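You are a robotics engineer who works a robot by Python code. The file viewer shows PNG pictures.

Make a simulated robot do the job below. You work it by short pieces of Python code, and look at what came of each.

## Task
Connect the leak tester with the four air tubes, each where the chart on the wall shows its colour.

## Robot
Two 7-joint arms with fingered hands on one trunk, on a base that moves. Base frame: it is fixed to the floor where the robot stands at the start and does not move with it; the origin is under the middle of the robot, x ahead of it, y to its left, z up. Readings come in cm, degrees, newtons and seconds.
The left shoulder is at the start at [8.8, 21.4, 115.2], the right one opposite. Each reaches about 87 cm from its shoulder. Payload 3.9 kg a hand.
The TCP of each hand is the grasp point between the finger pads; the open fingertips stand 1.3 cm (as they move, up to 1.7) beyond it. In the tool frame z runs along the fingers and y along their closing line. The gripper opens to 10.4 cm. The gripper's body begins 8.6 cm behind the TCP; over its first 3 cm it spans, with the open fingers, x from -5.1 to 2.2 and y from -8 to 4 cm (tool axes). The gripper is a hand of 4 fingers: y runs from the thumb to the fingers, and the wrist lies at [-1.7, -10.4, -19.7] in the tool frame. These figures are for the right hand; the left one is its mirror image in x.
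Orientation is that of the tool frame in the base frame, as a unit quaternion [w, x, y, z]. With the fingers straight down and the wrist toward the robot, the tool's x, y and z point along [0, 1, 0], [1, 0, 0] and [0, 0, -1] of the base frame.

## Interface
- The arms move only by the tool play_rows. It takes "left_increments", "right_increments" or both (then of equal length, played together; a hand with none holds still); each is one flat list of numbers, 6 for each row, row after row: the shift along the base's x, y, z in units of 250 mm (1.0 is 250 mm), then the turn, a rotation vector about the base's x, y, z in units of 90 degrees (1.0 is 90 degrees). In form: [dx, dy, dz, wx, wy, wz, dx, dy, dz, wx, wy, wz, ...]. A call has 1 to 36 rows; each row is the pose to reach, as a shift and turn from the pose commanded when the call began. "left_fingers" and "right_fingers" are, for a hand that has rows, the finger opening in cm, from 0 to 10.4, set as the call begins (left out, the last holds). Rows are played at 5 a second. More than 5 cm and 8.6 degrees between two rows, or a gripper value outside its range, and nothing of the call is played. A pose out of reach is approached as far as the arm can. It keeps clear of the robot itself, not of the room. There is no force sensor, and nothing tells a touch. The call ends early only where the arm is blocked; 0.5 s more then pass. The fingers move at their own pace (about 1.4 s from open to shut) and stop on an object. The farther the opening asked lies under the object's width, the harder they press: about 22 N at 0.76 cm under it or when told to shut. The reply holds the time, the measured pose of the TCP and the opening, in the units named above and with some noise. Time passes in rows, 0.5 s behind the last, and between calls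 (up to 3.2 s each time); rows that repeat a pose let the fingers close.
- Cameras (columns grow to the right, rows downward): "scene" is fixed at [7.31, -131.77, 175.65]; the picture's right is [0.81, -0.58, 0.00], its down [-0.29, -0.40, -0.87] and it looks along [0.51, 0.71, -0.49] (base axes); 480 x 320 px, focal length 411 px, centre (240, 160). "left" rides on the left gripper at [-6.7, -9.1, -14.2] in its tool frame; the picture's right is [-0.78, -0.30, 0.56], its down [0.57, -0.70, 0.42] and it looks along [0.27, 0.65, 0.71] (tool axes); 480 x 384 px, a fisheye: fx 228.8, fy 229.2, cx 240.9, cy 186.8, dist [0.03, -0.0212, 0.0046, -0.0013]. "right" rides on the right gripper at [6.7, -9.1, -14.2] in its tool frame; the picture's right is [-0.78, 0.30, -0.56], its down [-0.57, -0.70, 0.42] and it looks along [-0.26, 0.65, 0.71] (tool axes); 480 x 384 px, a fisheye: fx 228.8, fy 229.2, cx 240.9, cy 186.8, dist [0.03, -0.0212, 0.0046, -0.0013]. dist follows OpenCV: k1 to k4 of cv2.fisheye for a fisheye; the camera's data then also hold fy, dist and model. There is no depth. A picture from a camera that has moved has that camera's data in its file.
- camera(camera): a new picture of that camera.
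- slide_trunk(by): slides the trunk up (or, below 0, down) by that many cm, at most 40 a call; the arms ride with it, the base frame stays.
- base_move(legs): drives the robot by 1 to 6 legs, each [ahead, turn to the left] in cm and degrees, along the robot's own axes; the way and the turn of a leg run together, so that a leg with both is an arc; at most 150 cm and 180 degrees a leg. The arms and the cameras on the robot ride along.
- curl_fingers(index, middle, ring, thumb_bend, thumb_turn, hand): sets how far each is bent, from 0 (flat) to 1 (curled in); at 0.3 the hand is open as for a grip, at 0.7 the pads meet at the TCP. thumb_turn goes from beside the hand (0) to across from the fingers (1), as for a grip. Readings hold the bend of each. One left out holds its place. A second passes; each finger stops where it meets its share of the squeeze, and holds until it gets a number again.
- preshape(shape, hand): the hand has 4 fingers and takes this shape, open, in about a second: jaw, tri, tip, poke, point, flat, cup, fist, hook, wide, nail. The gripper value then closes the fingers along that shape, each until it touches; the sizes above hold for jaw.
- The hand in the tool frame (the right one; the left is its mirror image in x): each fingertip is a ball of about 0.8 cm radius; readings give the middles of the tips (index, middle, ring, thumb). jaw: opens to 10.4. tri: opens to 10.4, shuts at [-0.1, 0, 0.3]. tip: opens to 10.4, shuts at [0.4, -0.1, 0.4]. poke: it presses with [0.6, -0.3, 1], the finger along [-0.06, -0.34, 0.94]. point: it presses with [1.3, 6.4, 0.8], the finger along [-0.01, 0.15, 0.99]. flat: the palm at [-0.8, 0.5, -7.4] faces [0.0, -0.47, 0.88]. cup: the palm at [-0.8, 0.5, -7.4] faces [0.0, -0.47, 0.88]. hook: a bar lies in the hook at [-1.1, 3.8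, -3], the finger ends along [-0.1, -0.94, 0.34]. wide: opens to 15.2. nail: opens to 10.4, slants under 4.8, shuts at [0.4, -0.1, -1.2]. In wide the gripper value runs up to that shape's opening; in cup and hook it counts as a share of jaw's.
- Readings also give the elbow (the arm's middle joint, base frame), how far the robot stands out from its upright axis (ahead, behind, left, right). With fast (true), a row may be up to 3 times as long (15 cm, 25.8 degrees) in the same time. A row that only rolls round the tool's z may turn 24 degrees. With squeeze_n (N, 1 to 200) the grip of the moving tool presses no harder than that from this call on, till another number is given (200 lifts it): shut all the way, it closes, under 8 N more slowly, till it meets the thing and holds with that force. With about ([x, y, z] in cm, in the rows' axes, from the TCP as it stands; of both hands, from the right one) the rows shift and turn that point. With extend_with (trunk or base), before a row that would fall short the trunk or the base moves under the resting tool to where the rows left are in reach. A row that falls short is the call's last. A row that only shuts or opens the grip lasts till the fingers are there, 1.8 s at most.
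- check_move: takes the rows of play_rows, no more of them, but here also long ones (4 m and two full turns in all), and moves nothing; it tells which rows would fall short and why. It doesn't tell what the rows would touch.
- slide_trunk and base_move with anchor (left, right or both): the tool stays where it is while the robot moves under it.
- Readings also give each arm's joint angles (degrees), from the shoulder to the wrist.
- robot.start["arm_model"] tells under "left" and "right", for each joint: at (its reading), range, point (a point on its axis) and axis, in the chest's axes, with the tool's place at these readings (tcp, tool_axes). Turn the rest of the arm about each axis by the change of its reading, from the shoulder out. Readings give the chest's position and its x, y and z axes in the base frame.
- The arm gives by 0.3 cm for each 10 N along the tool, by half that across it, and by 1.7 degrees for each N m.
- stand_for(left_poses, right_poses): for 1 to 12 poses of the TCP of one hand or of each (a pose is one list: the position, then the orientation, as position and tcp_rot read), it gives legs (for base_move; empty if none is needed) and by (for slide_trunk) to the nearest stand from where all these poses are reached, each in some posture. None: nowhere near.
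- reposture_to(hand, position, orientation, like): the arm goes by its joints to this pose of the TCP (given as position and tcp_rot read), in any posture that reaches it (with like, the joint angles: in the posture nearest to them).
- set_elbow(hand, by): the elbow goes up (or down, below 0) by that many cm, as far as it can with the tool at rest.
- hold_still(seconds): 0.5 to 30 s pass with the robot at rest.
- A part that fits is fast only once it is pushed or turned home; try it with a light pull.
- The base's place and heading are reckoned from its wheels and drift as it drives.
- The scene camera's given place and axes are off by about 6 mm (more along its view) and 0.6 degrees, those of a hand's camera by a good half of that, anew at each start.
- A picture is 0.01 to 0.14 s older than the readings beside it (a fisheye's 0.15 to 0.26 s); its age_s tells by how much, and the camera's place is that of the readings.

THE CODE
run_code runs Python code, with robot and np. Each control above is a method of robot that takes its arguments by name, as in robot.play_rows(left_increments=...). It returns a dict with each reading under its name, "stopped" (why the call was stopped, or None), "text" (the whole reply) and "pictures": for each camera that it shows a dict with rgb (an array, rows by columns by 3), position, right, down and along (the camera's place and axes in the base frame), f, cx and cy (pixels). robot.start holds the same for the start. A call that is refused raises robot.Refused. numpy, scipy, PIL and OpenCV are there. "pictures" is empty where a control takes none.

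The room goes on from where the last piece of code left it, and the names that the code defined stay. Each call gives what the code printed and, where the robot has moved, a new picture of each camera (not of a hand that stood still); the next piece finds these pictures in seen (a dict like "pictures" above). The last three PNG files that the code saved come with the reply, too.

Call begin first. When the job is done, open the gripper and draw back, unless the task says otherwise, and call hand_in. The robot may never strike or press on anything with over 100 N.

Request:
begin()

```text
The code runs in /workdir/runs/start0.
time_s: 0.0
left_position: [59.9, -9.66, 123.81]
left_tcp_rot: [0.0, 0.707, 0.707, 0.0]
left_gripper_width: 10.34
left_shape: jaw
left_bend: [0.3, 0.3, 0.3, 0.3, 0.98]
left_fingertips: [[-1.18, 5.9, 0.34], [1.11, 5.95, 0.38], [3.48, 5.96, -0.02], [0.01, -6.02, 0.08]]
left_joint angles: [119.6, 27.8, -67.6, 50.1, -99.1, 91.9, -132.3]
left_elbow: [33.53, 19.46, 130.46]
right_position: [39.91, -45.74, 122.39]
right_tcp_rot: [0.0, 0.707, 0.707, 0.0]
right_gripper_width: 10.37
right_shape: jaw
right_bend: [0.3, 0.3, 0.3, 0.3, 0.98]
right_fingertips: [[1.19, 5.89, 0.34], [-1.12, 5.99, 0.39], [-3.53, 5.89, -0.01], [-0.02, -6.08, 0.15]]
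right_joint angles: [16.4, 81.6, 44.8, 113.8, 89.7, -115.2, 22.8]
right_elbow: [12.4, -50.87, 111.2]
trunk travel left (down, up): [-57.5, 36.5]
robot x, y, heading: [-0.11, 0.32, -0.0]
stands out: [67.6, 23.5, 28.5, 57.7]
chest position: [-0.09, 0.04, 112.33]
chest axes: [[1.0, 0.0, -0.0002], [0.0, 1.0, 0.0002], [0.0002, -0.0002, 1.0]]
at 0 s; pictures: scene, right, left
```

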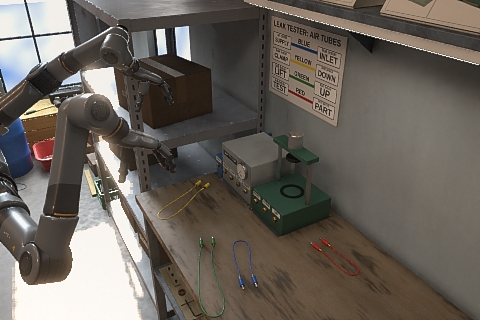

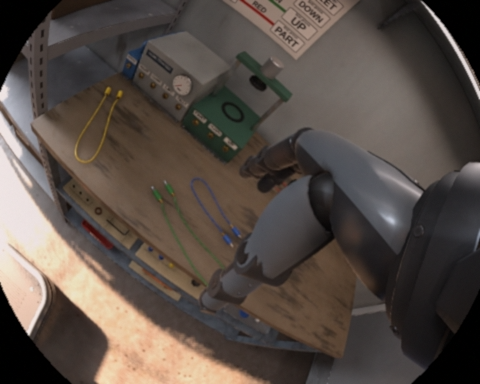

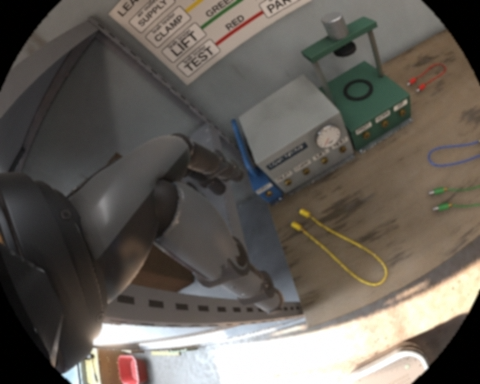

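```python
from PIL import Image
import cv2, json
S=robot.start
print(S.keys())
for k,p in S['pictures'].items():
    print(k,{a:(b if a!='rgb' else b.shape) for a,b in p.items()})
print(S['arm_model'])
def save(im,name,crop=None,scale=3):
    if isinstance(im,dict): im=im['rgb']
    im=np.asarray(im)
    if crop: im=im[crop[1]:crop[3],crop[0]:crop[2]]
    Image.fromarray(cv2.resize(im,None,fx=scale,fy=scale,interpolation=cv2.INTER_CUBIC)).save(name)
save(S['pictures']['scene'],'a.png',scale=3)
save(S['pictures']['right'],'b.png',scale=3)
save(S['pictures']['left'],'c.png',scale=3)
```

```text
dict_keys(['stopped', 'text', 'time_s', 'left_position', 'left_tcp_rot', 'left_gripper_width', 'left_shape', 'left_bend', 'left_fingertips', 'left_joint angles', 'left_elbow', 'right_position', 'right_tcp_rot', 'right_gripper_width', 'right_shape', 'right_bend', 'right_fingertips', 'right_joint angles', 'right_elbow', 'trunk travel left (down, up)', 'robot x, y, heading', 'stands out', 'chest position', 'chest axes', 'pictures', 'arm_model'])
scene {'position': array([   7.31, -131.77,  175.65]), 'right': array([ 0.8122, -0.5833,  0.    ]), 'down': array([-0.2857, -0.3979, -0.8718]), 'along': array([ 0.5086,  0.7081, -0.4898]), 'f': 410.7, 'cx': 240.0, 'cy': 160.0, 'age_s': 0.101, 'rgb': (320, 480, 3)}
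right {'position': array([ 30.8 , -38.93, 136.54]), 'right': array([ 0.2957, -0.7761,  0.557 ]), 'down': array([-0.7013, -0.5723, -0.425 ]), 'along': array([ 0.6486, -0.265 , -0.7136]), 'f': 228.8, 'cx': 240.9, 'cy': 186.8, 'fy': 229.2, 'dist': array([ 0.03  , -0.0212,  0.0046, -0.0013]), 'model': 'fisheye', 'age_s': 0.217, 'rgb': (384, 480, 3)}
left {'position': array([ 50.94, -16.22, 138.09]), 'right': array([-0.2976, -0.7762, -0.5558]), 'down': array([-0.7012,  0.5728, -0.4245]), 'along': array([ 0.6479,  0.2634, -0.7148]), 'f': 228.8, 'cx': 240.9, 'cy': 186.8, 'fy': 229.2, 'dist': array([ 0.03  , -0.0212,  0.0046, -0.0013]), 'model': 'fisheye', 'age_s': 0.195, 'rgb': (384, 480, 3)}
{'left': {'at': [119.63, 27.83, -67.6, 50.08, -99.1, 91.89, -132.31], 'range': [[-66.0, 170.0], [-23.0, 147.0], [-147.0, 147.0], [2.0, 144.0], [-164.0, 164.0], [-115.0, 115.0], [-172.0, 172.0]], 'point': [[6.98, 15.37, 0.01], [8.77, 21.42, 2.94], [16.18, 21.7, 7.44], [33.35, 19.42, 18.33], [41.02, 13.33, 23.98], [49.38, -7.94, 31.24], [52.69, -7.94, 26.85]], 'axis': [[0.0001, -0.9554, -0.2953], [-0.4946, -0.2567, 0.8303], [-0.8542, -0.0329, -0.519], [0.5184, -0.1307, -0.8451], [-0.5174, 0.7389, -0.4317], [0.5902, 0.6734, 0.4452], [-0.6022, 0.0001, 0.7983]], 'slides': [False, False, False, False, False, False, False], 'tcp': [59.83, -9.62, 11.59], 'tool_axes': [[-0.0003, 1.0, -0.0003], [1.0, 0.0003, 0.0005], [0.0005, -0.0003, -1.0]]}, 'right': {'at': [16.39, 81.65, 44.75, 113.8, 89.71, -115.17, 22.8], 'range': [[-66.0, 170.0], [-23.0, 147.0], [-147.0, 147.0], [2.0, 144.0], [-164.0, 164.0], [-115.0, 115.0], [-172.0, 172.0]], 'point': [[6.98, -15.33, 0.01], [7.56, -22.26, 0.09], [8.62, -30.8, -1.02], [12.57, -50.87, -1.05], [17.98, -49.79, 8.82], [29.4, -47.33, 29.77], [32.71, -47.33, 25.38]],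 'axis': [[-0.0001, -0.9553, 0.2957], [-0.9593, -0.0834, -0.2696], [0.1217, -0.9842, -0.1283], [-0.8563, -0.1695, 0.4879], [0.4102, 0.3509, 0.8418], [0.3095, -0.9218, 0.2334], [0.602, -0.0001, -0.7985]], 'slides': [False, False, False, False, False, False, False], 'tcp': [39.84, -45.65, 10.12], 'tool_axes': [[0.0, 1.0, -0.0001], [1.0, 0.0, 0.0002], [0.0002, -0.0001, -1.0]]}}
at 0 s; pictures: a.png, b.png, c.png
```

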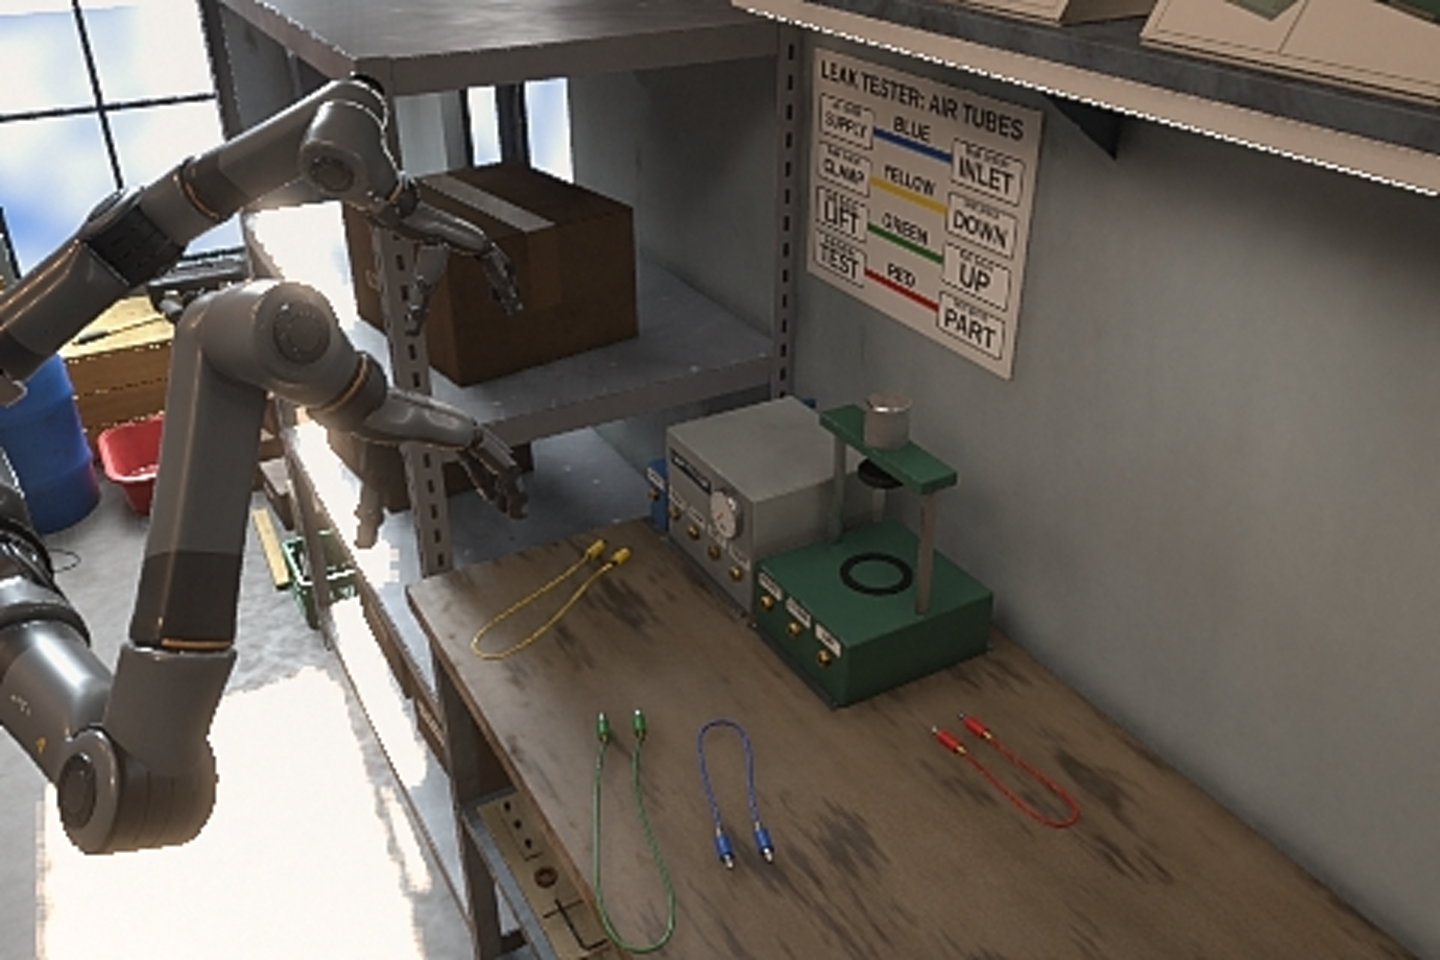

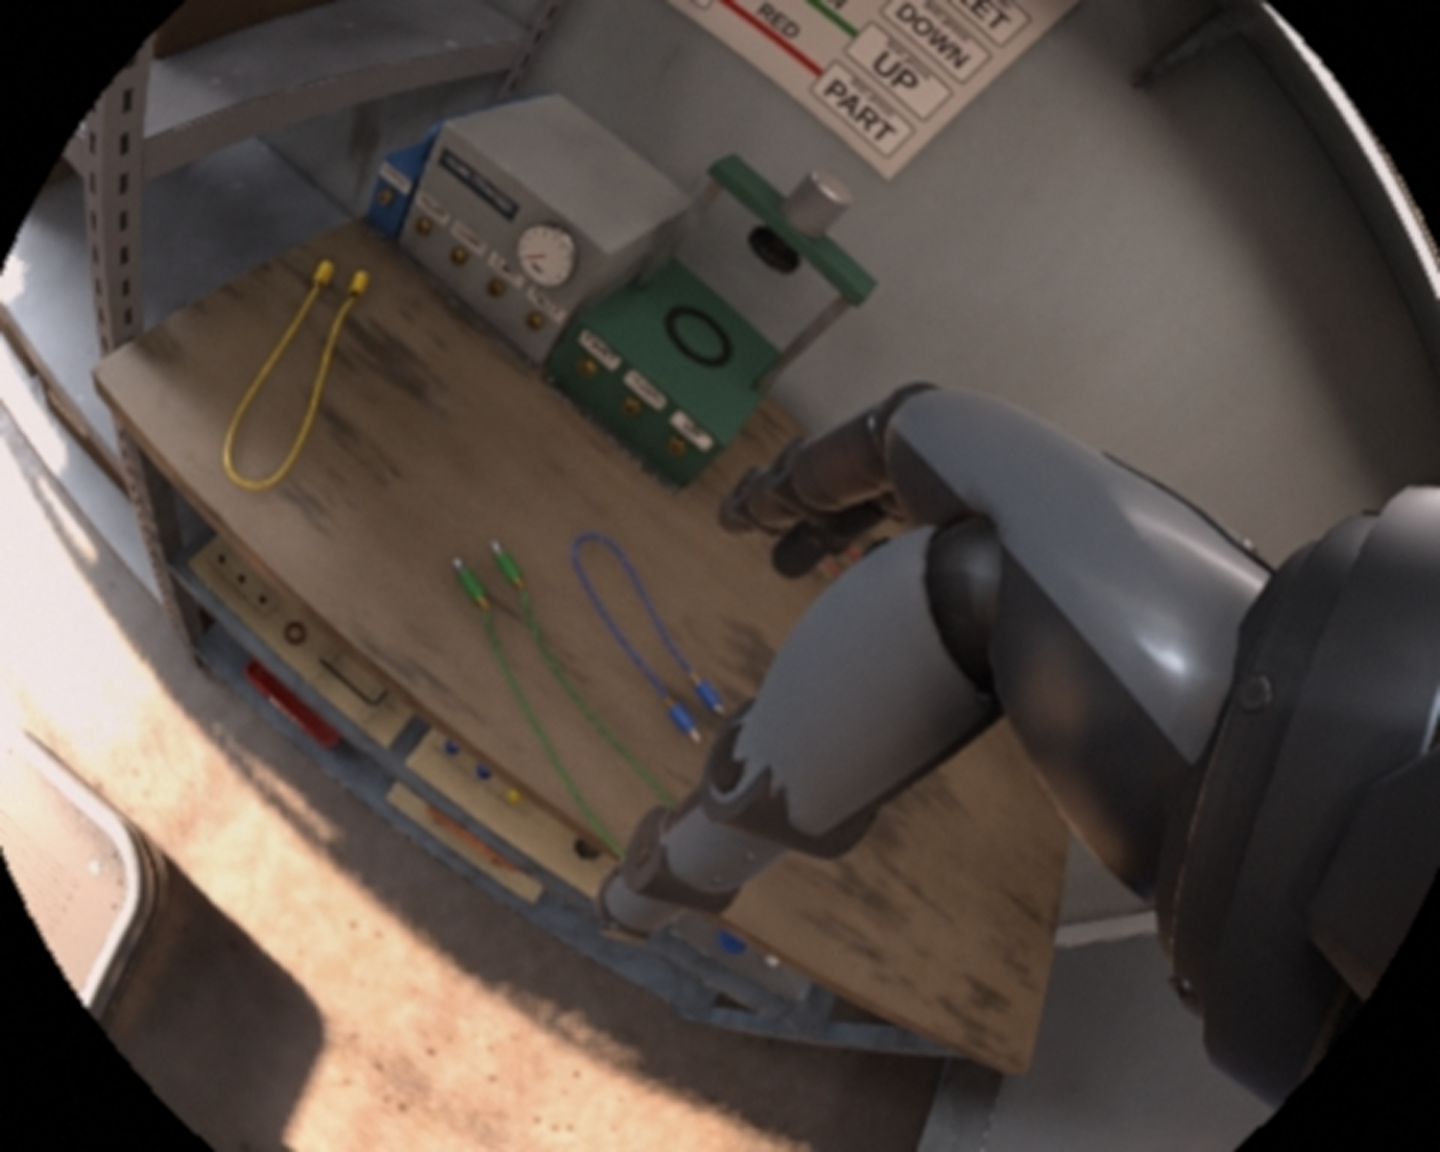

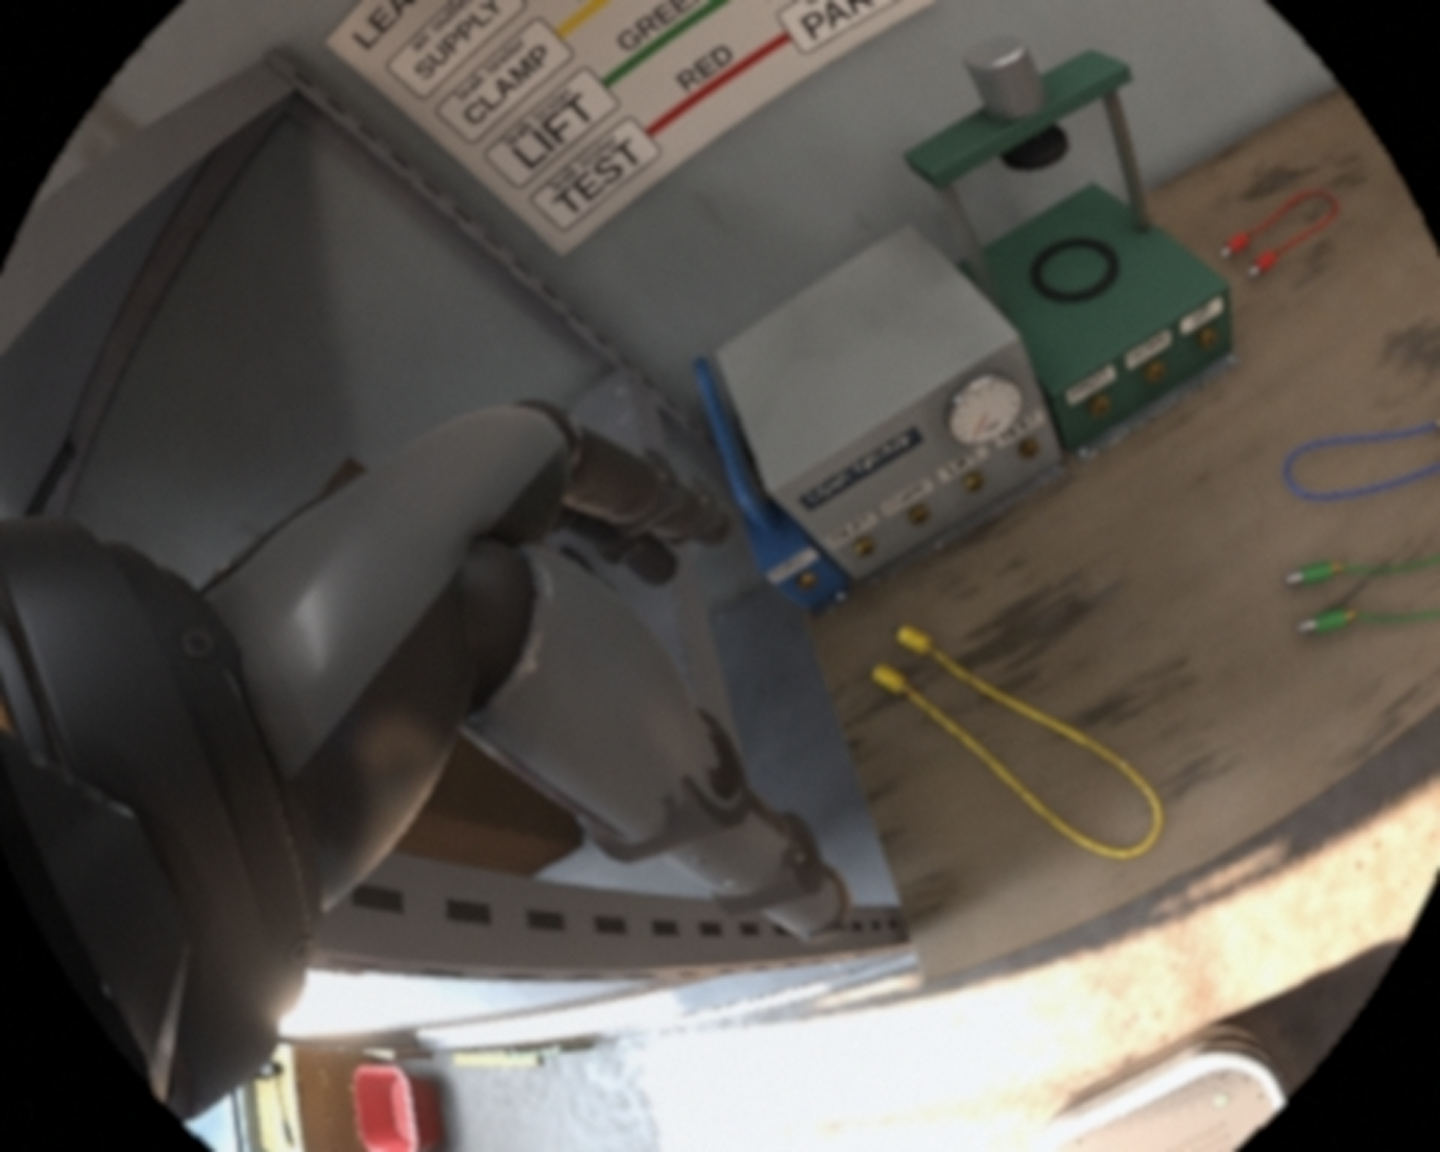

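```python
from scipy.spatial.transform import Rotation as Rot
from scipy.optimize import least_squares
np.set_printoptions(precision=2,suppress=True,linewidth=150)
def camR(p):
    M=np.stack([p['right'],p['down'],p['along']],1).astype(float)
    U,_,Vt=np.linalg.svd(M); return U@Vt
def ray(p,u,v):
    if 'dist' in p:
        x=(u-p['cx'])/p['f']; y=(v-p['cy'])/p['fy']
        td=np.hypot(x,y); k=p['dist']; t=td
        for i in range(20):
            t=td/(1+k[0]*t**2+k[1]*t**4+k[2]*t**6+k[3]*t**8)
        d=np.array([np.sin(t)*x/max(td,1e-9),np.sin(t)*y/max(td,1e-9),np.cos(t)])
    else:
        d=np.array([(u-p['cx'])/p['f'],(v-p['cy'])/p['f'],1.]); d/=np.linalg.norm(d)
    return np.array(p['position'],float),camR(p)@d
def proj(p,P):
    P=np.asarray(P,float)
    c=(P-p['position'])@camR(p)
    x,y,z=c[...,0],c[...,1],c[...,2]
    if 'dist' in p:
        r=np.hypot(x,y); t=np.arctan2(r,z); k=p['dist']
        td=t*(1+k[0]*t**2+k[1]*t**4+k[2]*t**6+k[3]*t**8)
        return np.stack([p['cx']+p['f']*td*x/np.maximum(r,1e-9),p['cy']+p['fy']*td*y/np.maximum(r,1e-9)],-1)
    return np.stack([p['cx']+p['f']*x/z,p['cy']+p['f']*y/z],-1)
def tri(obs):
    A=np.zeros((3,3));b=np.zeros(3)
    for p,u,v in obs:
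        o,d=ray(p,u,v); M=np.eye(3)-np.outer(d,d); A+=M;b+=M@o
    X=np.linalg.solve(A,b)
    r=least_squares(lambda X:np.concatenate([proj(p,X)-[u,v] for p,u,v in obs]),X)
    return r.x,r.fun
def onz(p,u,v,z):
    o,d=ray(p,u,v); return o+d*(z-o[2])/d[2]
P0=S['pictures']
def t3(s=None,r=None,l=None):
    obs=[]
    for k,q in (('scene',s),('right',r),('left',l)):
        if q: obs.append((P0[k],(q[0]+.5)/3-.5,(q[1]+.5)/3-.5))
    return tri(obs)
pts={'supply':((655,494),(385,197),(807,580)),
't1':((676,514),(425,226),(864,547)),'t2':((694,532),(460,256),(919,514)),'t3':((714,552),(497,287),(974,481)),'t4':((736,574),(536,321),(1028,447)),
'f1':((767,602),(588,367),(1101,405)),'f2':((794,629),(631,406),(1155,371)),'f3':((824,657),(677,447),(1207,337)),
'y1':((596,548),(324,272),(888,678)),'y2':((620,556),(359,283),(913,640)),
'g1':((603,728),(470,585),(1328,622)),'g2':((640,725),(508,568),(1317,572)),
'b1':((724,846),(683,720),None),'b2':((764,840),(707,693),None),
'r1':((948,740),None,(1266,263)),'r2':((977,728),None,(1238,244)),
'corner':((408,590),(96,372),(922,978)),
'tester_top_FL':((667,428),(445,123),(768,490)),'tester_top_FR':((752,503),(608,260),(1018,332)),'tester_top_BL':((791,396),(556,95),(716,354)),
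'fix_FRbot':((838,706),(682,487),(1232,360)),'cyl':((888,400),(828,188),(998,57)),
'chartBL':((808,272),None,(562,256)),'chartBR':((1010,378),(890,180),None)}
for k,v in pts.items():
    X,e=t3(*v); print(k,X,e)
```

```text
supply [87.08 -4.86 89.47] [ 0.01  0.07  0.64 -0.18 -0.02  0.54]
t1 [ 86.62 -10.88  89.42] [ 0.09 -0.2  -0.25  0.18  0.02 -0.15]
t2 [ 85.83 -16.46  89.62] [ 0.25 -0.21 -0.13  0.    0.12  0.08]
t3 [ 85.23 -21.94  89.62] [ 0.33 -0.4  -0.15  0.14  0.12  0.12]
t4 [ 84.82 -27.47  89.42] [ 0.57 -0.55 -0.17  0.05  0.26  0.31]
f1 [ 83.84 -34.8   89.5 ] [ 0.01 -0.14  0.02  0.16 -0.05  0.02]
f2 [ 83.33 -40.76  89.28] [ 0.1  -0.28  0.17  0.18 -0.04  0.23]
f3 [ 82.77 -46.98  89.21] [ 0.17 -0.13  0.12 -0.1   0.11  0.26]
y1 [76.6  -6.39 85.42] [ 0.5  -0.4   0.02  0.1   0.1   0.35]
y2 [78.35 -9.88 85.3 ] [ 0.64 -0.42 -0.08 -0.01  0.21  0.39]
g1 [ 58.67 -38.22  84.85] [ 0.75 -0.5   0.17  0.21  0.08  0.61]
g2 [ 62.22 -40.16  84.87] [ 0.55 -0.53  0.46  0.22 -0.03  0.74]
b1 [ 59.06 -60.37  84.98] [ 0.29 -0.27 -0.2   0.31]
b2 [ 63.01 -61.75  84.65] [ 0.41 -0.42 -0.31  0.48]
r1 [ 88.   -62.07  84.93] [ 0.1  -0.1   0.07  0.11]
r2 [ 92.22 -62.36  84.72] [ 0.1  -0.12  0.08  0.12]
corner [53.17  2.5  82.87] [ 1.38 -0.34 -0.42  0.26  0.04  0.49]
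tester_top_FL [ 87.39  -8.23 101.21] [ 0.47 -0.13  0.15 -0.47  0.31  0.47]
tester_top_FR [ 85.17 -30.35 100.88] [ 0.98 -0.16  0.54 -1.28  0.8   1.2 ]
tester_top_BL [106.75 -10.15 101.07] [-0.05  0.4   0.06 -0.28 -0.03 -0.05]
fix_FRbot [ 82.57 -50.12  84.41] [ 0.36 -0.44 -1.68  0.83  0.13 -1.22]
cyl [ 94.56 -41.85 115.85] [-0.61  1.36 -0.01  0.21 -0.71 -0.84]
chartBL [113.05  -5.35 116.64] [-0.04  0.34 -0.19 -0.14]
chartBR [108.91 -46.82 116.97] [-0.01  0.24  0.1  -0.22]
at 0 s; pictures: none, as the robot has not moved
```

```python
import time
last=dict(S)
def upd(r):
    global last
    last.update({k:v for k,v in r.items() if k!='pictures'}); 
    if r.get('stopped'): print('STOPPED',r['stopped'])
    return r
def q2R(q): return Rot.from_quat([q[1],q[2],q[3],q[0]]).as_matrix()
def R2q(R):
    q=Rot.from_matrix(R).as_quat(); return [float(q[3]),float(q[0]),float(q[1]),float(q[2])]
def pose(h): return np.array(last[h+'_position'],float),q2R(last[h+'_tcp_rot'])
AM=S['arm_model']
def fk(h,q):
    m=AM[h]; R=np.eye(3); t=np.zeros(3); P=[]
    for i in range(7):
        a=np.array(m['axis'][i]);a/=np.linalg.norm(a); p=np.array(m['point'][i])
        P.append(R@p+t)
        Ri=Rot.from_rotvec(a*np.radians(q[i]-m['at'][i])).as_matrix()
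        t=R@(p-Ri@p)+t; R=R@Ri
    return R@np.array(m['tcp'])+t, R@np.array(m['tool_axes']).T, np.array(P)
for sh in ['tri','tip','nail','jaw']:
    r=upd(robot.preshape(shape=sh,hand='right'))
    print(sh,r['right_bend'],r['right_fingertips'],r['right_gripper_width'])
    for w in [4,1.7]:
        r=upd(robot.play_rows(right_increments=[0]*6*3,right_fingers=w))
        print('  ',w,r['right_bend'],r['right_fingertips'],r['right_gripper_width'])
    if sh!='jaw':
        save(r['pictures']['right'] if 'right' in r['pictures'] else robot.camera(camera='right')['pictures']['right'],sh+'.png',scale=2)
print(r['text'])
```

```text
tri [0.3, 0.3, 0.93, 0.3, 0.98] [[1.19, 5.89, 0.34], [-1.12, 5.99, 0.39], [-3.08, -0.71, -5.09], [-0.02, -6.08, 0.15]] 10.38
   4 [0.55, 0.55, 0.95, 0.55, 1.0] [[0.96, 2.74, 0.41], [-1.05, 2.86, 0.32], [-3.01, -0.73, -5.35], [-0.06, -2.88, 0.22]] 4.04
   1.7 [0.64, 0.63, 0.95, 0.65, 1.0] [[0.88, 1.64, 0.4], [-1.11, 1.53, 0.34], [-3.01, -0.73, -5.35], [0.03, -1.72, 0.31]] 1.46
tip [0.31, 0.9, 0.95, 0.34, 0.98] [[1.19, 5.72, 0.35], [-1.1, -0.42, -4.09], [-3.01, -0.73, -5.35], [-0.01, -5.9, 0.27]] 9.71
   4 [0.55, 0.93, 0.95, 0.55, 1.0] [[0.88, 2.76, 0.37], [-1.07, -0.39, -4.65], [-3.01, -0.73, -5.35], [-0.01, -2.91, 0.27]] 4.01
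   1.7 [0.64, 0.93, 0.95, 0.64, 1.0] [[0.79, 1.52, 0.33], [-1.05, -0.31, -4.61], [-3.01, -0.73, -5.35], [0.01, -1.71, 0.28]] 1.58
nail [0.32, 0.93, 0.95, 0.36, 0.98] [[1.2, 5.7, 0.27], [-1.05, -0.31, -4.61], [-3.01, -0.73, -5.35], [0.02, -5.82, 0.12]] 9.13
   4 [0.65, 0.93, 0.95, 0.44, 1.0] [[0.95, 2.71, -1.07], [-1.05, -0.31, -4.61], [-3.01, -0.73, -5.35], [0.08, -2.84, -1.26]] 3.95
   1.7 [0.73, 0.93, 0.95, 0.5, 1.0] [[0.92, 1.49, -1.14], [-1.05, -0.31, -4.61], [-2.97, -0.74, -5.3], [-0.04, -1.73, -1.27]] 1.65
jaw [0.32, 0.36, 0.36, 0.36, 0.98] [[1.16, 5.79, 0.25], [-1.14, 5.25, 0.42], [-3.41, 5.07, 0.17], [-0.01, -5.86, 0.2]] 9.05
   4 [0.55, 0.55, 0.54, 0.55, 1.0] [[0.93, 2.69, 0.43], [-1.12, 2.86, 0.43], [-3.22, 2.79, 0.0], [-0.05, -2.87, 0.22]] 3.96
   1.7 [0.63, 0.64, 0.63, 0.65, 1.0] [[0.78, 1.62, 0.39], [-1.11, 1.59, 0.41], [-3.16, 1.67, -0.02], [0.0, -1.66, 0.28]] 1.54
time_s: 18.6
left_position: [59.9, -9.66, 123.81]
left_tcp_rot: [0.0, 0.707, 0.707, 0.0]
left_gripper_width: 10.34
left_shape: jaw
left_bend: [0.3, 0.3, 0.3, 0.3, 0.98]
left_fingertips: [[-1.18, 5.9, 0.34], [1.11, 5.95, 0.38], [3.48, 5.96, -0.02], [0.01, -6.02, 0.08]]
left_joint angles: [119.6, 27.8, -67.6, 50.1, -99.1, 91.9, -132.3]
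left_elbow: [33.53, 19.46, 130.46]
right_position: [39.9, -45.74, 122.39]
right_tcp_rot: [0.0, 0.707, 0.707, 0.0]
right_gripper_width: 1.54
right_shape: jaw
right_bend: [0.63, 0.64, 0.63, 0.65, 1.0]
right_fingertips: [[0.78, 1.62, 0.39], [-1.11, 1.59, 0.41], [-3.16, 1.67, -0.02], [0.0, -1.66, 0.28]]
right_joint angles: [16.4, 81.6, 44.8, 113.8, 89.7, -115.2, 22.8]
right_elbow: [12.4, -50.87, 111.2]
right joints allow a turn about the tool's z of: [50.0, -70.0]
trunk travel left (down, up): [-57.5, 36.5]
robot x, y, heading: [-0.11, 0.32, -0.0]
stands out: [67.6, 23.5, 28.5, 57.7]
chest position: [-0.09, 0.04, 112.33]
chest axes: [[1.0, 0.0, -0.0001], [0.0, 1.0, 0.0002], [0.0001, -0.0002, 1.0]]
at 19 s; pictures: scene, right, tri.png, tip.png, nail.png
```

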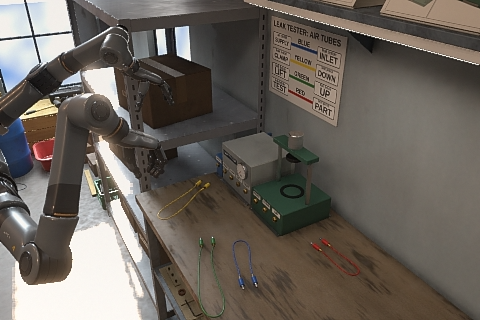

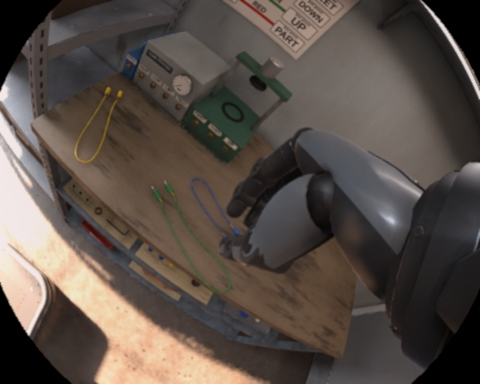

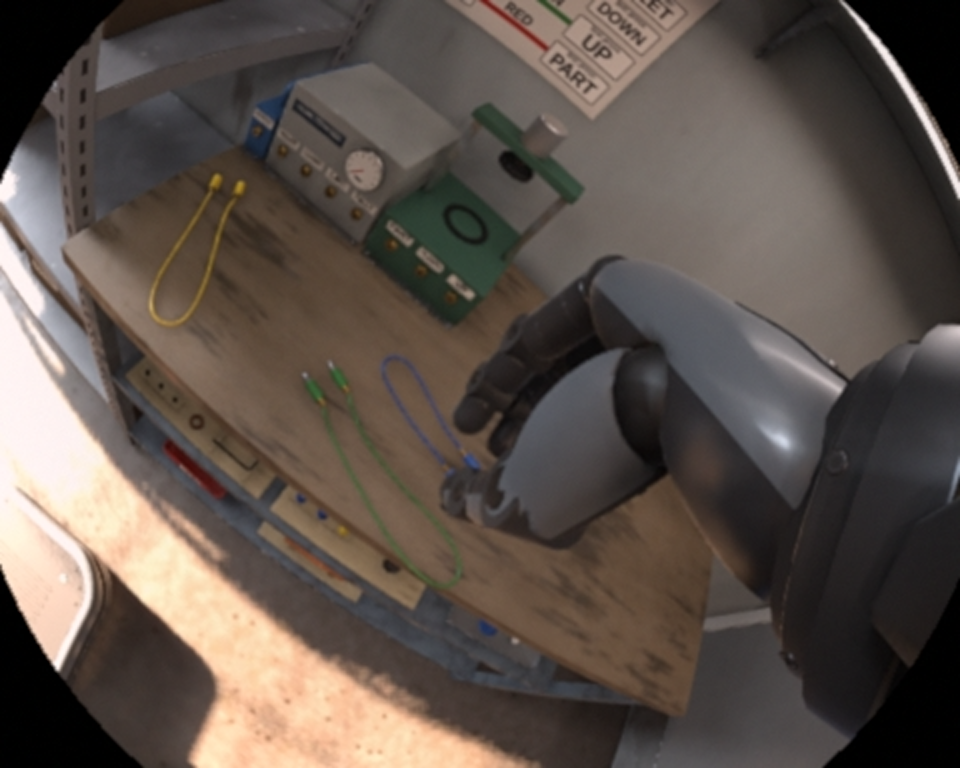

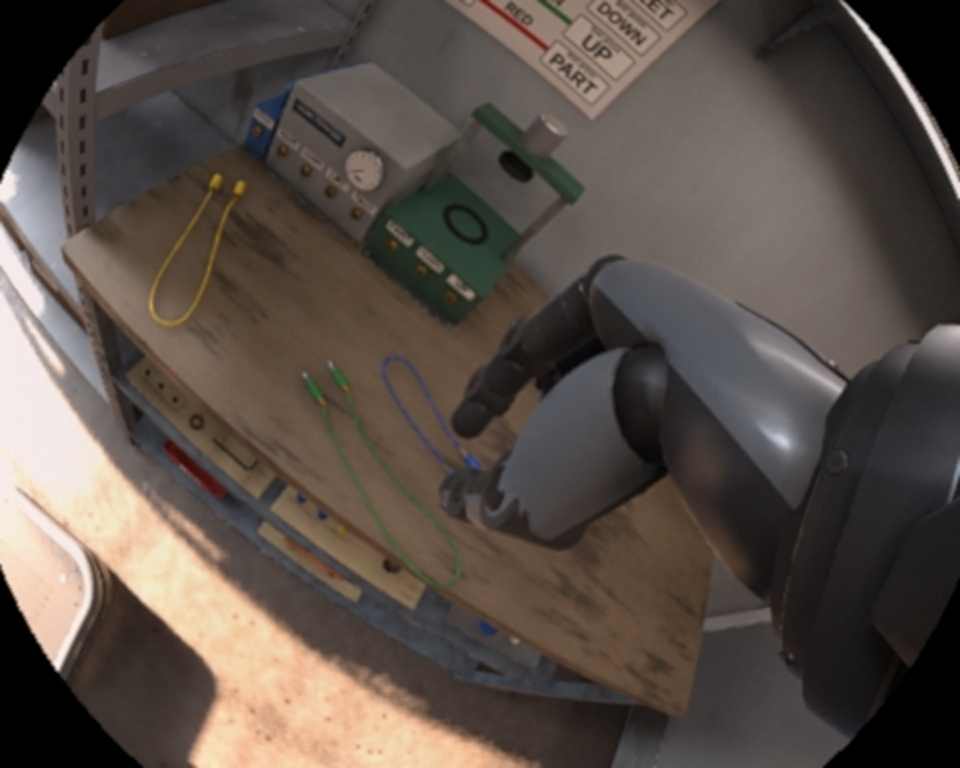

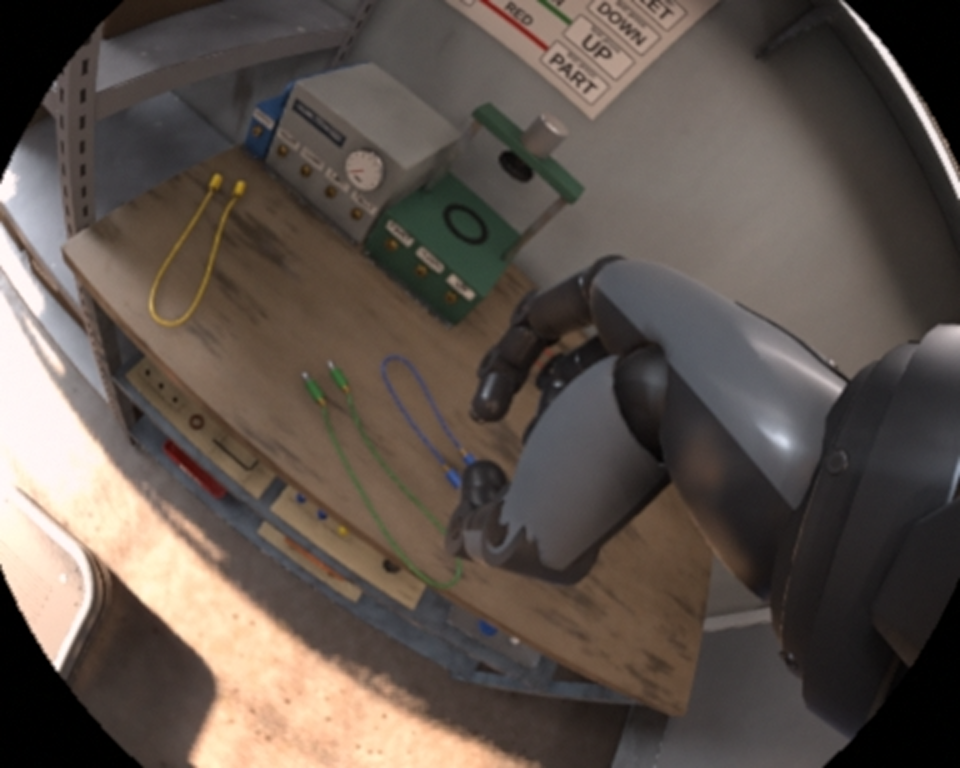

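```python
for k,v in {'upright_bot':((436,572),(120,340),(905,925)),'upright_shelf1':((415,445),(112,150),None),'shelf1 back':((785,352),(525,25),None)}.items():
    print(k,*t3(*v))
# table corners by plane
for name,uv in {'BL':(650,520),'FL':(408,590),'front':(610,945),'back':(1400,945)}.items():
    print(name,onz(P0['scene'],uv[0]/3,uv[1]/3,83.9))
print('FR',onz(P0['right'],1025/3,1065/3,83.9))
def ony(p,u,v,y):
    o,d=ray(p,u,v); return o+d*(y-o[1])/d[1]
print('top shelf',ony(P0['scene'],390/3,60/3,2.5),ony(P0['scene'],390/3,95/3,2.5), 'shelf1',ony(P0['scene'],500/3,425/3,2),ony(P0['scene'],500/3,445/3,2))
def Rtool(h,head,tilt,roll=0):
    a=np.radians(head);t=np.radians(tilt)
    n=np.array([np.cos(a),np.sin(a),0]);zz=np.array([0,0,1.])
    z=-np.cos(t)*zz+np.sin(t)*n; x=np.cos(t)*n+np.sin(t)*zz
    if h=='left': x=-x
    R=np.stack([x,np.cross(z,x),z],1)
    return Rot.from_rotvec(n*np.radians(roll)).as_matrix()@R
def ik(h,P,R,chest,heading=0,q0=None,n=12,rng=np.random.default_rng(0)):
    Rc=Rot.from_euler('z',heading,degrees=True).as_matrix()
    Pc=Rc.T@(np.array(P)-chest); RR=Rc.T@R
    rg=np.array(AM[h]['range']); mid=rg.mean(1); half=(rg[:,1]-rg[:,0])/2
    out=[]
    for i in range(n):
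        q=np.clip(q0,rg[:,0]+.1,rg[:,1]-.1) if (q0 is not None and i==0) else mid+half*rng.uniform(-.8,.8,7)
        def f(q):
            p,r,_=fk(h,q)
            return np.concatenate([p-Pc,Rot.from_matrix(r@RR.T).as_rotvec()*30,0.3*((q-mid)/half)**3])
        s=least_squares(f,q,bounds=(rg[:,0],rg[:,1]),max_nfev=40)
        e=np.linalg.norm(s.fun[:6])
        if e<0.3:
            J=fk(h,s.x)[2]
            if not any(np.abs(s.x-o[0]).max()<10 for o in out):
                out.append((s.x,np.min(half-np.abs(s.x-mid)),Rc@J[3]+chest,Rc@J[5]+chest))
    return sorted(out,key=lambda o:-o[1])
t0=time.time()
for h,P in (('right',[80,-47,89.4]),('right',[82,-16,89.4]),('left',[84,-5,89.4]),('left',[80,-40,89.4])):
  for chest in ([10,-35,105],[10,-35,120]):
    o=ik(h,P,Rtool(h,-5.85,20),np.array(chest,float),-5.85,n=6)
    print(h,P,chest)
    for a in o[:3]: print('   ',a[0].round(0),round(a[1]),a[2].round(0),a[3].round(0))
print(time.time()-t0)
```

```text
upright_bot [57.12  1.89 84.36] [ 1.45  0.03  2.6  -0.01 -0.45  2.91]
upright_shelf1 [ 57.33   3.91 103.49] [ 1.13 -2.05 -0.57  1.19]
shelf1 back [114.9    1.59 102.63] [-0.04 -1.72 -0.28  1.56]
BL [87.55 -2.8  83.9 ]
FL [52.14  0.81 83.9 ]
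front [ 44.09 -63.42  83.9 ]
back [ 102.44 -105.33   83.9 ]
FR [  40.1  -122.33   83.9 ]
top shelf [ 59.47   2.5  149.78] [ 58.96   2.5  146.12] shelf1 [ 67.96   2.   102.98] [ 67.68   2.   100.11]
right [80, -47, 89.4] [10, -35, 105]
    [ 106.   16. -105.   37.  -95.   93.  -45.] 22 [ 45. -55. 113.] [ 73. -36. 107.]
    [ 106.   20. -105.   63.   86.  -94.  157.] 15 [ 45. -57. 114.] [ 73. -36. 107.]
    [  70.   -8.  -20.   45.  -16. -112.  123.] 3 [ 43. -50.  97.] [ 73. -36. 107.]
right [80, -47, 89.4] [10, -35, 120]
    [  89.    6. -100.   26. -108.   85.  -42.] 24 [ 45. -53. 119.] [ 73. -36. 107.]
    [  65.   -1.  -52.   41.   13. -100.  142.] 15 [ 42. -53. 109.] [ 73. -36. 107.]
    [ 59. -12.   3.  47. 137.  98. -69.] 11 [ 41. -50. 107.] [ 73. -36. 107.]
right [82, -16, 89.4] [10, -35, 105]
right [82, -16, 89.4] [10, -35, 120]
left [84, -5, 89.4] [10, -35, 105]
    [  97.   63.  -99.   66. -110.   80.  -59.] 35 [ 45.   1. 115.] [ 75. -15. 107.]
    [  61.   57.  -54.   84.   39. -101.  128.] 14 [ 45.   2. 102.] [ 75. -15. 107.]
left [84, -5, 89.4] [10, -35, 120]
    [ 52.  50. -60.  76.  32. -87. 135.] 28 [ 44.   1. 111.] [ 75. -15. 107.]
    [ 47.  45. -49.  74.  23. -90. 130.] 25 [ 43.   0. 108.] [ 75. -15. 107.]
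    [ 38.  23. -16.  67. -10. -91. 109.] 24 [ 41.  -8. 101.] [ 75. -15. 107.]
left [80, -40, 89.4] [10, -35, 105]
    [ 106.   12. -104.   34.  -95.   94.  -45.] 21 [ 48. -25. 113.] [ 71. -50. 107.]
    [ 107.   15. -105.   60.   88.  -95.  158.] 14 [ 48. -23. 114.] [ 71. -50. 107.]
    [ 71. -16.  11.  55. 128. 111. -81.] 4 [ 44. -29.  97.] [ 71. -50. 107.]
left [80, -40, 89.4] [10, -35, 120]
    [ 76.   4. -79.  44.  44. -98. 153.] 17 [ 47. -24. 113.] [ 71. -50. 107.]
    [ 71.   0. -67.  40.  31. -99. 149.] 16 [ 46. -25. 111.] [ 71. -50. 107.]
    [105. -23. 143.  37.  21.  67. -57.] 0 [ 42. -34. 121.] [ 71. -50. 107.]
5.502065420150757
at 19 s; pictures: none, as the robot has not moved
```

```python
for z in (15,22,30):
    print(z,[onz(P0['right'],u/3,v/3,z)[:2] for u,v in ((30,740),(110,815),(145,880),(100,1000))],[onz(P0['left'],u/3,v/3,z)[:2] for u,v in ((1060,1140),(1230,1050),(1280,1100))])
print('leg',onz(P0['right'],205/3,670/3,0),onz(P0['right'],205/3,670/3,20))
print(tri([(P0['scene'],545/3,877/3),(P0['right'],295/3,633/3)]))
for h,P,hd in (('right',[82,-16,89.4],-5.85),('right',[80,-47,89.4],-5.85),('left',[84,-5,89.4],-5.85),('left',[59,-60,85],-110),('right',[92,-62,85],85)):
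    r=robot.stand_for(**{h+'_poses':[list(P)+R2q(Rtool(h,hd,15))]})
    print(h,P,r['text'] if isinstance(r,dict) else r)
save(P0['right'],'a.png',crop=(0,150,360,384),scale=4)
```

```text
15 [array([22.56, 11.87]), array([22.31, -7.08]), array([ 17.28, -17.41]), array([ -5.05, -19.62])] [array([18.01, 14.67]), array([ 18.79, -15.97]), array([  5.37, -19.98])]
22 [array([23.04,  8.95]), array([22.8 , -8.91]), array([ 18.06, -18.65]), array([ -2.98, -20.73])] [array([19.88, 12.91]), array([ 20.62, -15.98]), array([  7.96, -19.76])]
30 [array([23.58,  5.6 ]), array([ 23.36, -11.01]), array([ 18.95, -20.06]), array([ -0.62, -22.  ])] [array([22.02, 10.9 ]), array([ 22.71, -16.  ]), array([ 10.93, -19.52])]
leg [55.01 -2.95  0.  ] [51.46 -8.22 20.  ]
(array([ 57.34, -22.21,  48.25]), array([ 0.55, -0.29, -0.44,  0.45]))
right [82, -16, 89.4] legs: [[22.5, 0.0]]
by: 0.0
right [80, -47, 89.4] legs: [[22.5, 0.0]]
by: 0.0
left [84, -5, 89.4] legs: [[0.0, -33.7], [27.04, 0.0], [0.0, 33.7]]
by: 0.0
left [59, -60, 85] legs: [[0.0, -63.4], [33.54, 0.0], [0.0, 63.4]]
by: 0.0
right [92, -62, 85] legs: [[0.0, -59.0], [43.73, 0.0], [0.0, 59.0]]
by: -10.0
at 19 s; pictures: scene, a.png
```

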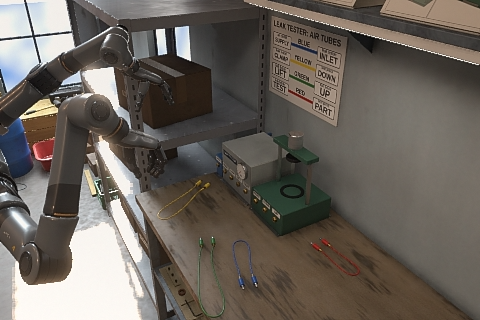

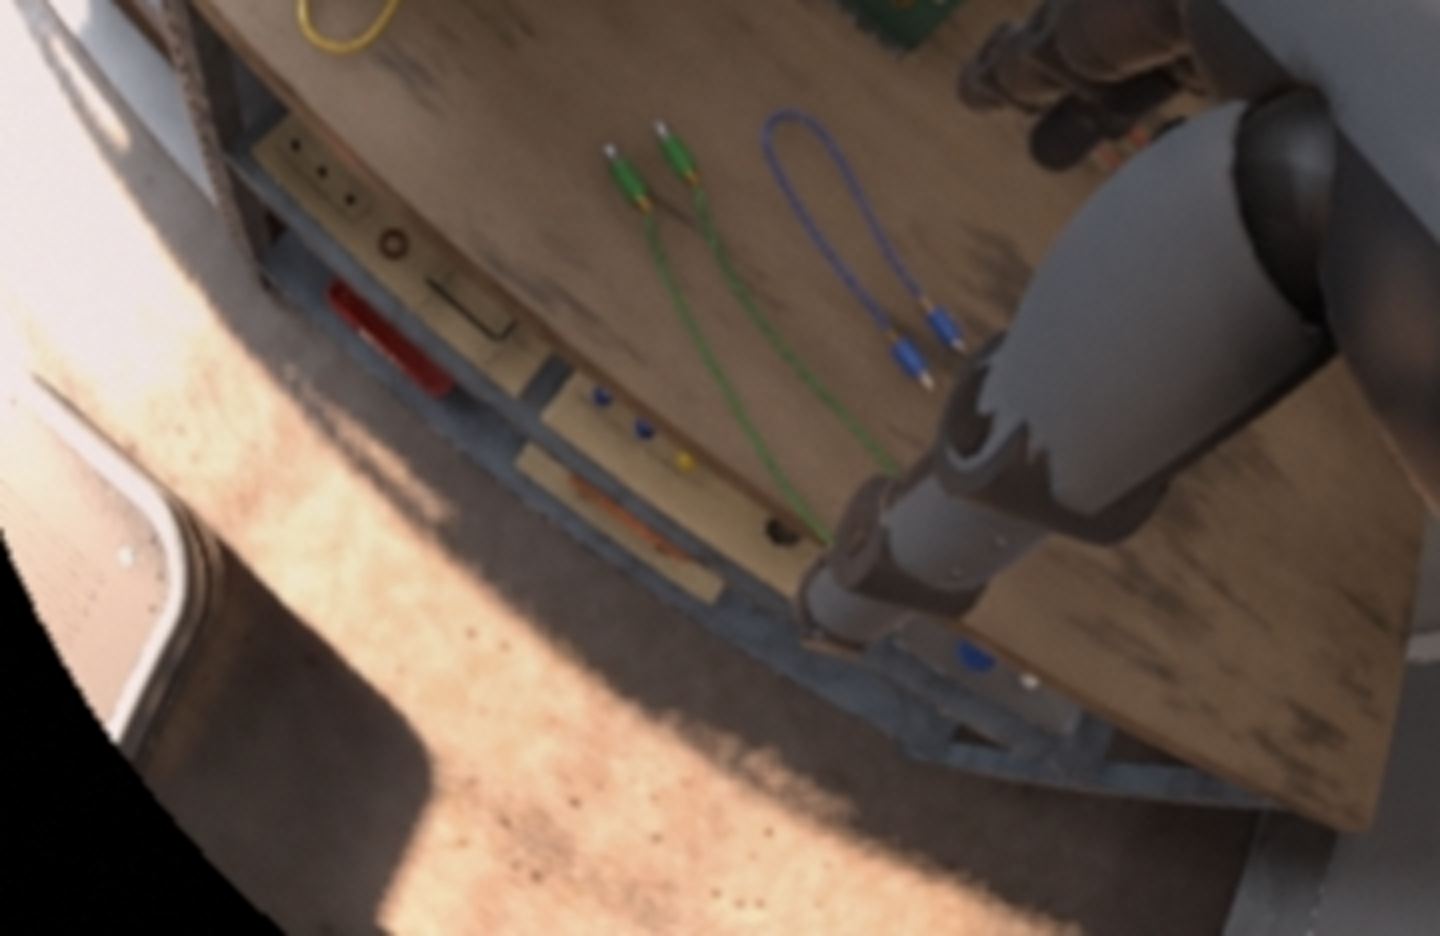

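```python
from scipy.spatial.transform import Slerp
def rows_for(h,wps,step=3.0,astep=6.0,hold=0):
    p0,R0=pose(h); rows=[]; pp,Rp=p0,R0
    for P,R in wps:
        P=pp if P is None else np.array(P,float); R=Rp if R is None else R
        rv=Rot.from_matrix(R@Rp.T).as_rotvec()
        n=max(1,int(np.ceil(max(np.linalg.norm(P-pp)/step,np.degrees(np.linalg.norm(rv))/astep))))
        for i in range(1,n+1):
            rows.append((pp+(P-pp)*i/n,Rot.from_rotvec(rv*i/n).as_matrix()@Rp))
        pp,Rp=P,R
    rows+= [rows[-1]]*hold
    return rows
def flat(rows,p0,R0):
    o=[]
    for P,R in rows: o+=list((P-p0)/25)+list(Rot.from_matrix(R@R0.T).as_rotvec()/(np.pi/2))
    return [float(x) for x in o]
pics=dict(P0)
def state(h):
    p,R=pose(h)
    return f"{h} p={p} w={last[h+'_gripper_width']} q={np.array(last[h+'_joint angles']).round(0)} elbow={np.array(last[h+'_elbow']).round(0)} chestz={last['chest position'][2]}"
def move(h,*wps,step=3.0,astep=6.0,fingers=None,hold=0,quiet=False,**kw):
    rows=rows_for(h,wps,step,astep,hold); r=None
    while rows:
        ch,rows=rows[:36],rows[36:]
        p0,R0=pose(h); a={h+'_increments':flat(ch,p0,R0)}
        if fingers is not None: a[h+'_fingers']=fingers; fingers=None
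        r=upd(robot.play_rows(**a,**kw)); pics.update(r['pictures'])
        p,R=pose(h); e=np.linalg.norm(p-ch[-1][0]); ea=np.degrees(Rot.from_matrix(R@ch[-1][1].T).magnitude())
        if r['stopped'] or e>1 or ea>3:
            print('!! short',e,ea,r['text'][:500]); raise RuntimeError('move fell short')
    if not quiet: print(state(h),'err %.2f %.1f'%(e,ea))
    return r
def check(h,*wps,step=5.0,astep=8.0):
    rows=rows_for(h,wps,step,astep); p0,R0=pose(h)
    if len(rows)>36: rows=[rows[int(i)] for i in np.linspace(0,len(rows)-1,36)]
    r=robot.check_move(**{h+'_increments':flat(rows,p0,R0)}); print(r['text'][:700]); return r
def cam(c):
    r=robot.camera(camera=c); upd(r); pics[c]=r['pictures'][c]; return pics[c]
check('left',([42,-9,118],None),([40,10,108],None))
check('right',([42,-25,108],None))
```

```text
every row is in reach
left fingertips at the last pose, as now bent (base frame): [[45.9, 8.8, 107.7], [46.0, 11.1, 107.6], [46.0, 13.5, 108.0], [34.0, 10.0, 107.9]]
right hand would fall short: row 6 (row 6: joint 1, 4 at its end (1 is at the shoulder); short by 2.2 cm and 0.0 degrees; another posture of the arm reaches the last pose; with extend_with the robot looks for a place from which the rows are in reach)
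right fingertips at the last pose, as now bent (base frame): [[43.6, -24.1, 107.5], [43.6, -26.0, 107.5], [43.7, -28.0, 107.9], [40.3, -24.9, 107.6]]
at 19 s; pictures: scene
```

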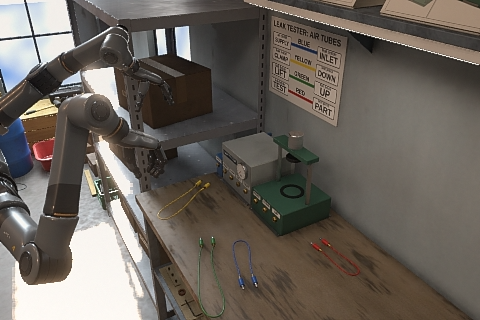

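```python
move('left',([43,-9,119],None),([42,10,110],None))
check('right',([47,-30,108],None))
for a in ik('right',[47,-30,108],Rtool('right',90,0),np.array(last['chest position']),0,n=12): print(a[0].round(0),round(a[1]),a[2].round(0),a[3].round(0))
```

```text
left p=[ 41.98  10.08 110.09] w=10.34 q=[  96.   82.  -57.  127.  -92.   88. -111.] elbow=[ 23.  45. 125.] chestz=112.24 err 0.12 0.2
every row is in reach
right fingertips at the last pose, as now bent (base frame): [[48.5, -29.3, 107.6], [48.5, -31.2, 107.6], [48.6, -33.2, 108.0], [45.2, -30.1, 107.7]]
[  -6.  101.   29.  115.  -87.   73. -151.] 21 [  9. -50. 119.] [ 37. -32. 128.]
[  73.  117.  -56.  120.  -79.   63. -152.] 20 [  7. -49. 124.] [ 37. -32. 128.]
[ -7.  97.  31. 136.  85. -76.  50.] 8 [  9. -51. 117.] [ 37. -32. 128.]
[150. -19. 131. 119. -89. -71. -67.] 4 [ 22.  -1. 131.] [ 37. -32. 128.]
[ 54. 123. -35. 140.  97. -57.  49.] 4 [  5. -47. 127.] [ 37. -32. 128.]
[157. -16. 138. 141.  96.  66.  92.] 3 [ 20.  -1. 133.] [ 37. -32. 128.]
at 22 s; pictures: scene, left
```

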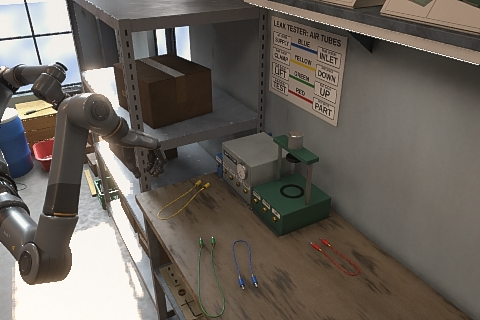

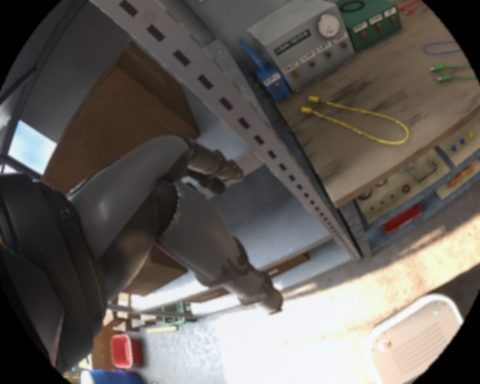

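```python
move('right',([47,-36,110],None))
r=upd(robot.base_move(legs=[[0,-25]]))
print(last['robot x, y, heading'],state('left'))
def rel(x,y,z):
    bx,by,hd=last['robot x, y, heading']; a=np.radians(hd)
    return [bx+x*np.cos(a)-y*np.sin(a),by+x*np.sin(a)+y*np.cos(a),z]
move('left',(rel(54,-4,110),None))
print(last['stands out'])
save(cam('right'),'a.png',scale=2)
```

```text
right p=[ 46.81 -36.04 109.83] w=1.56 q=[  0.  84.  30. 131.  82. -89.  37.] elbow=[ 10. -51. 111.] chestz=112.59 err 0.26 0.0
[0.11, 0.01, -24.3] left p=[ 42.4   -8.05 109.99] w=10.34 q=[  96.   82.  -59.  127.  -92.   88. -111.] elbow=[ 39.  32. 125.] chestz=112.59
left p=[ 47.55 -25.68 109.93] w=10.34 q=[ 103.   46.  -68.   92. -104.   88. -112.] elbow=[ 44.  14. 125.] chestz=112.61 err 0.23 0.1
[61.6, 24.2, 36.9, 58.2]
at 28 s; pictures: scene, right, left, a.png
```

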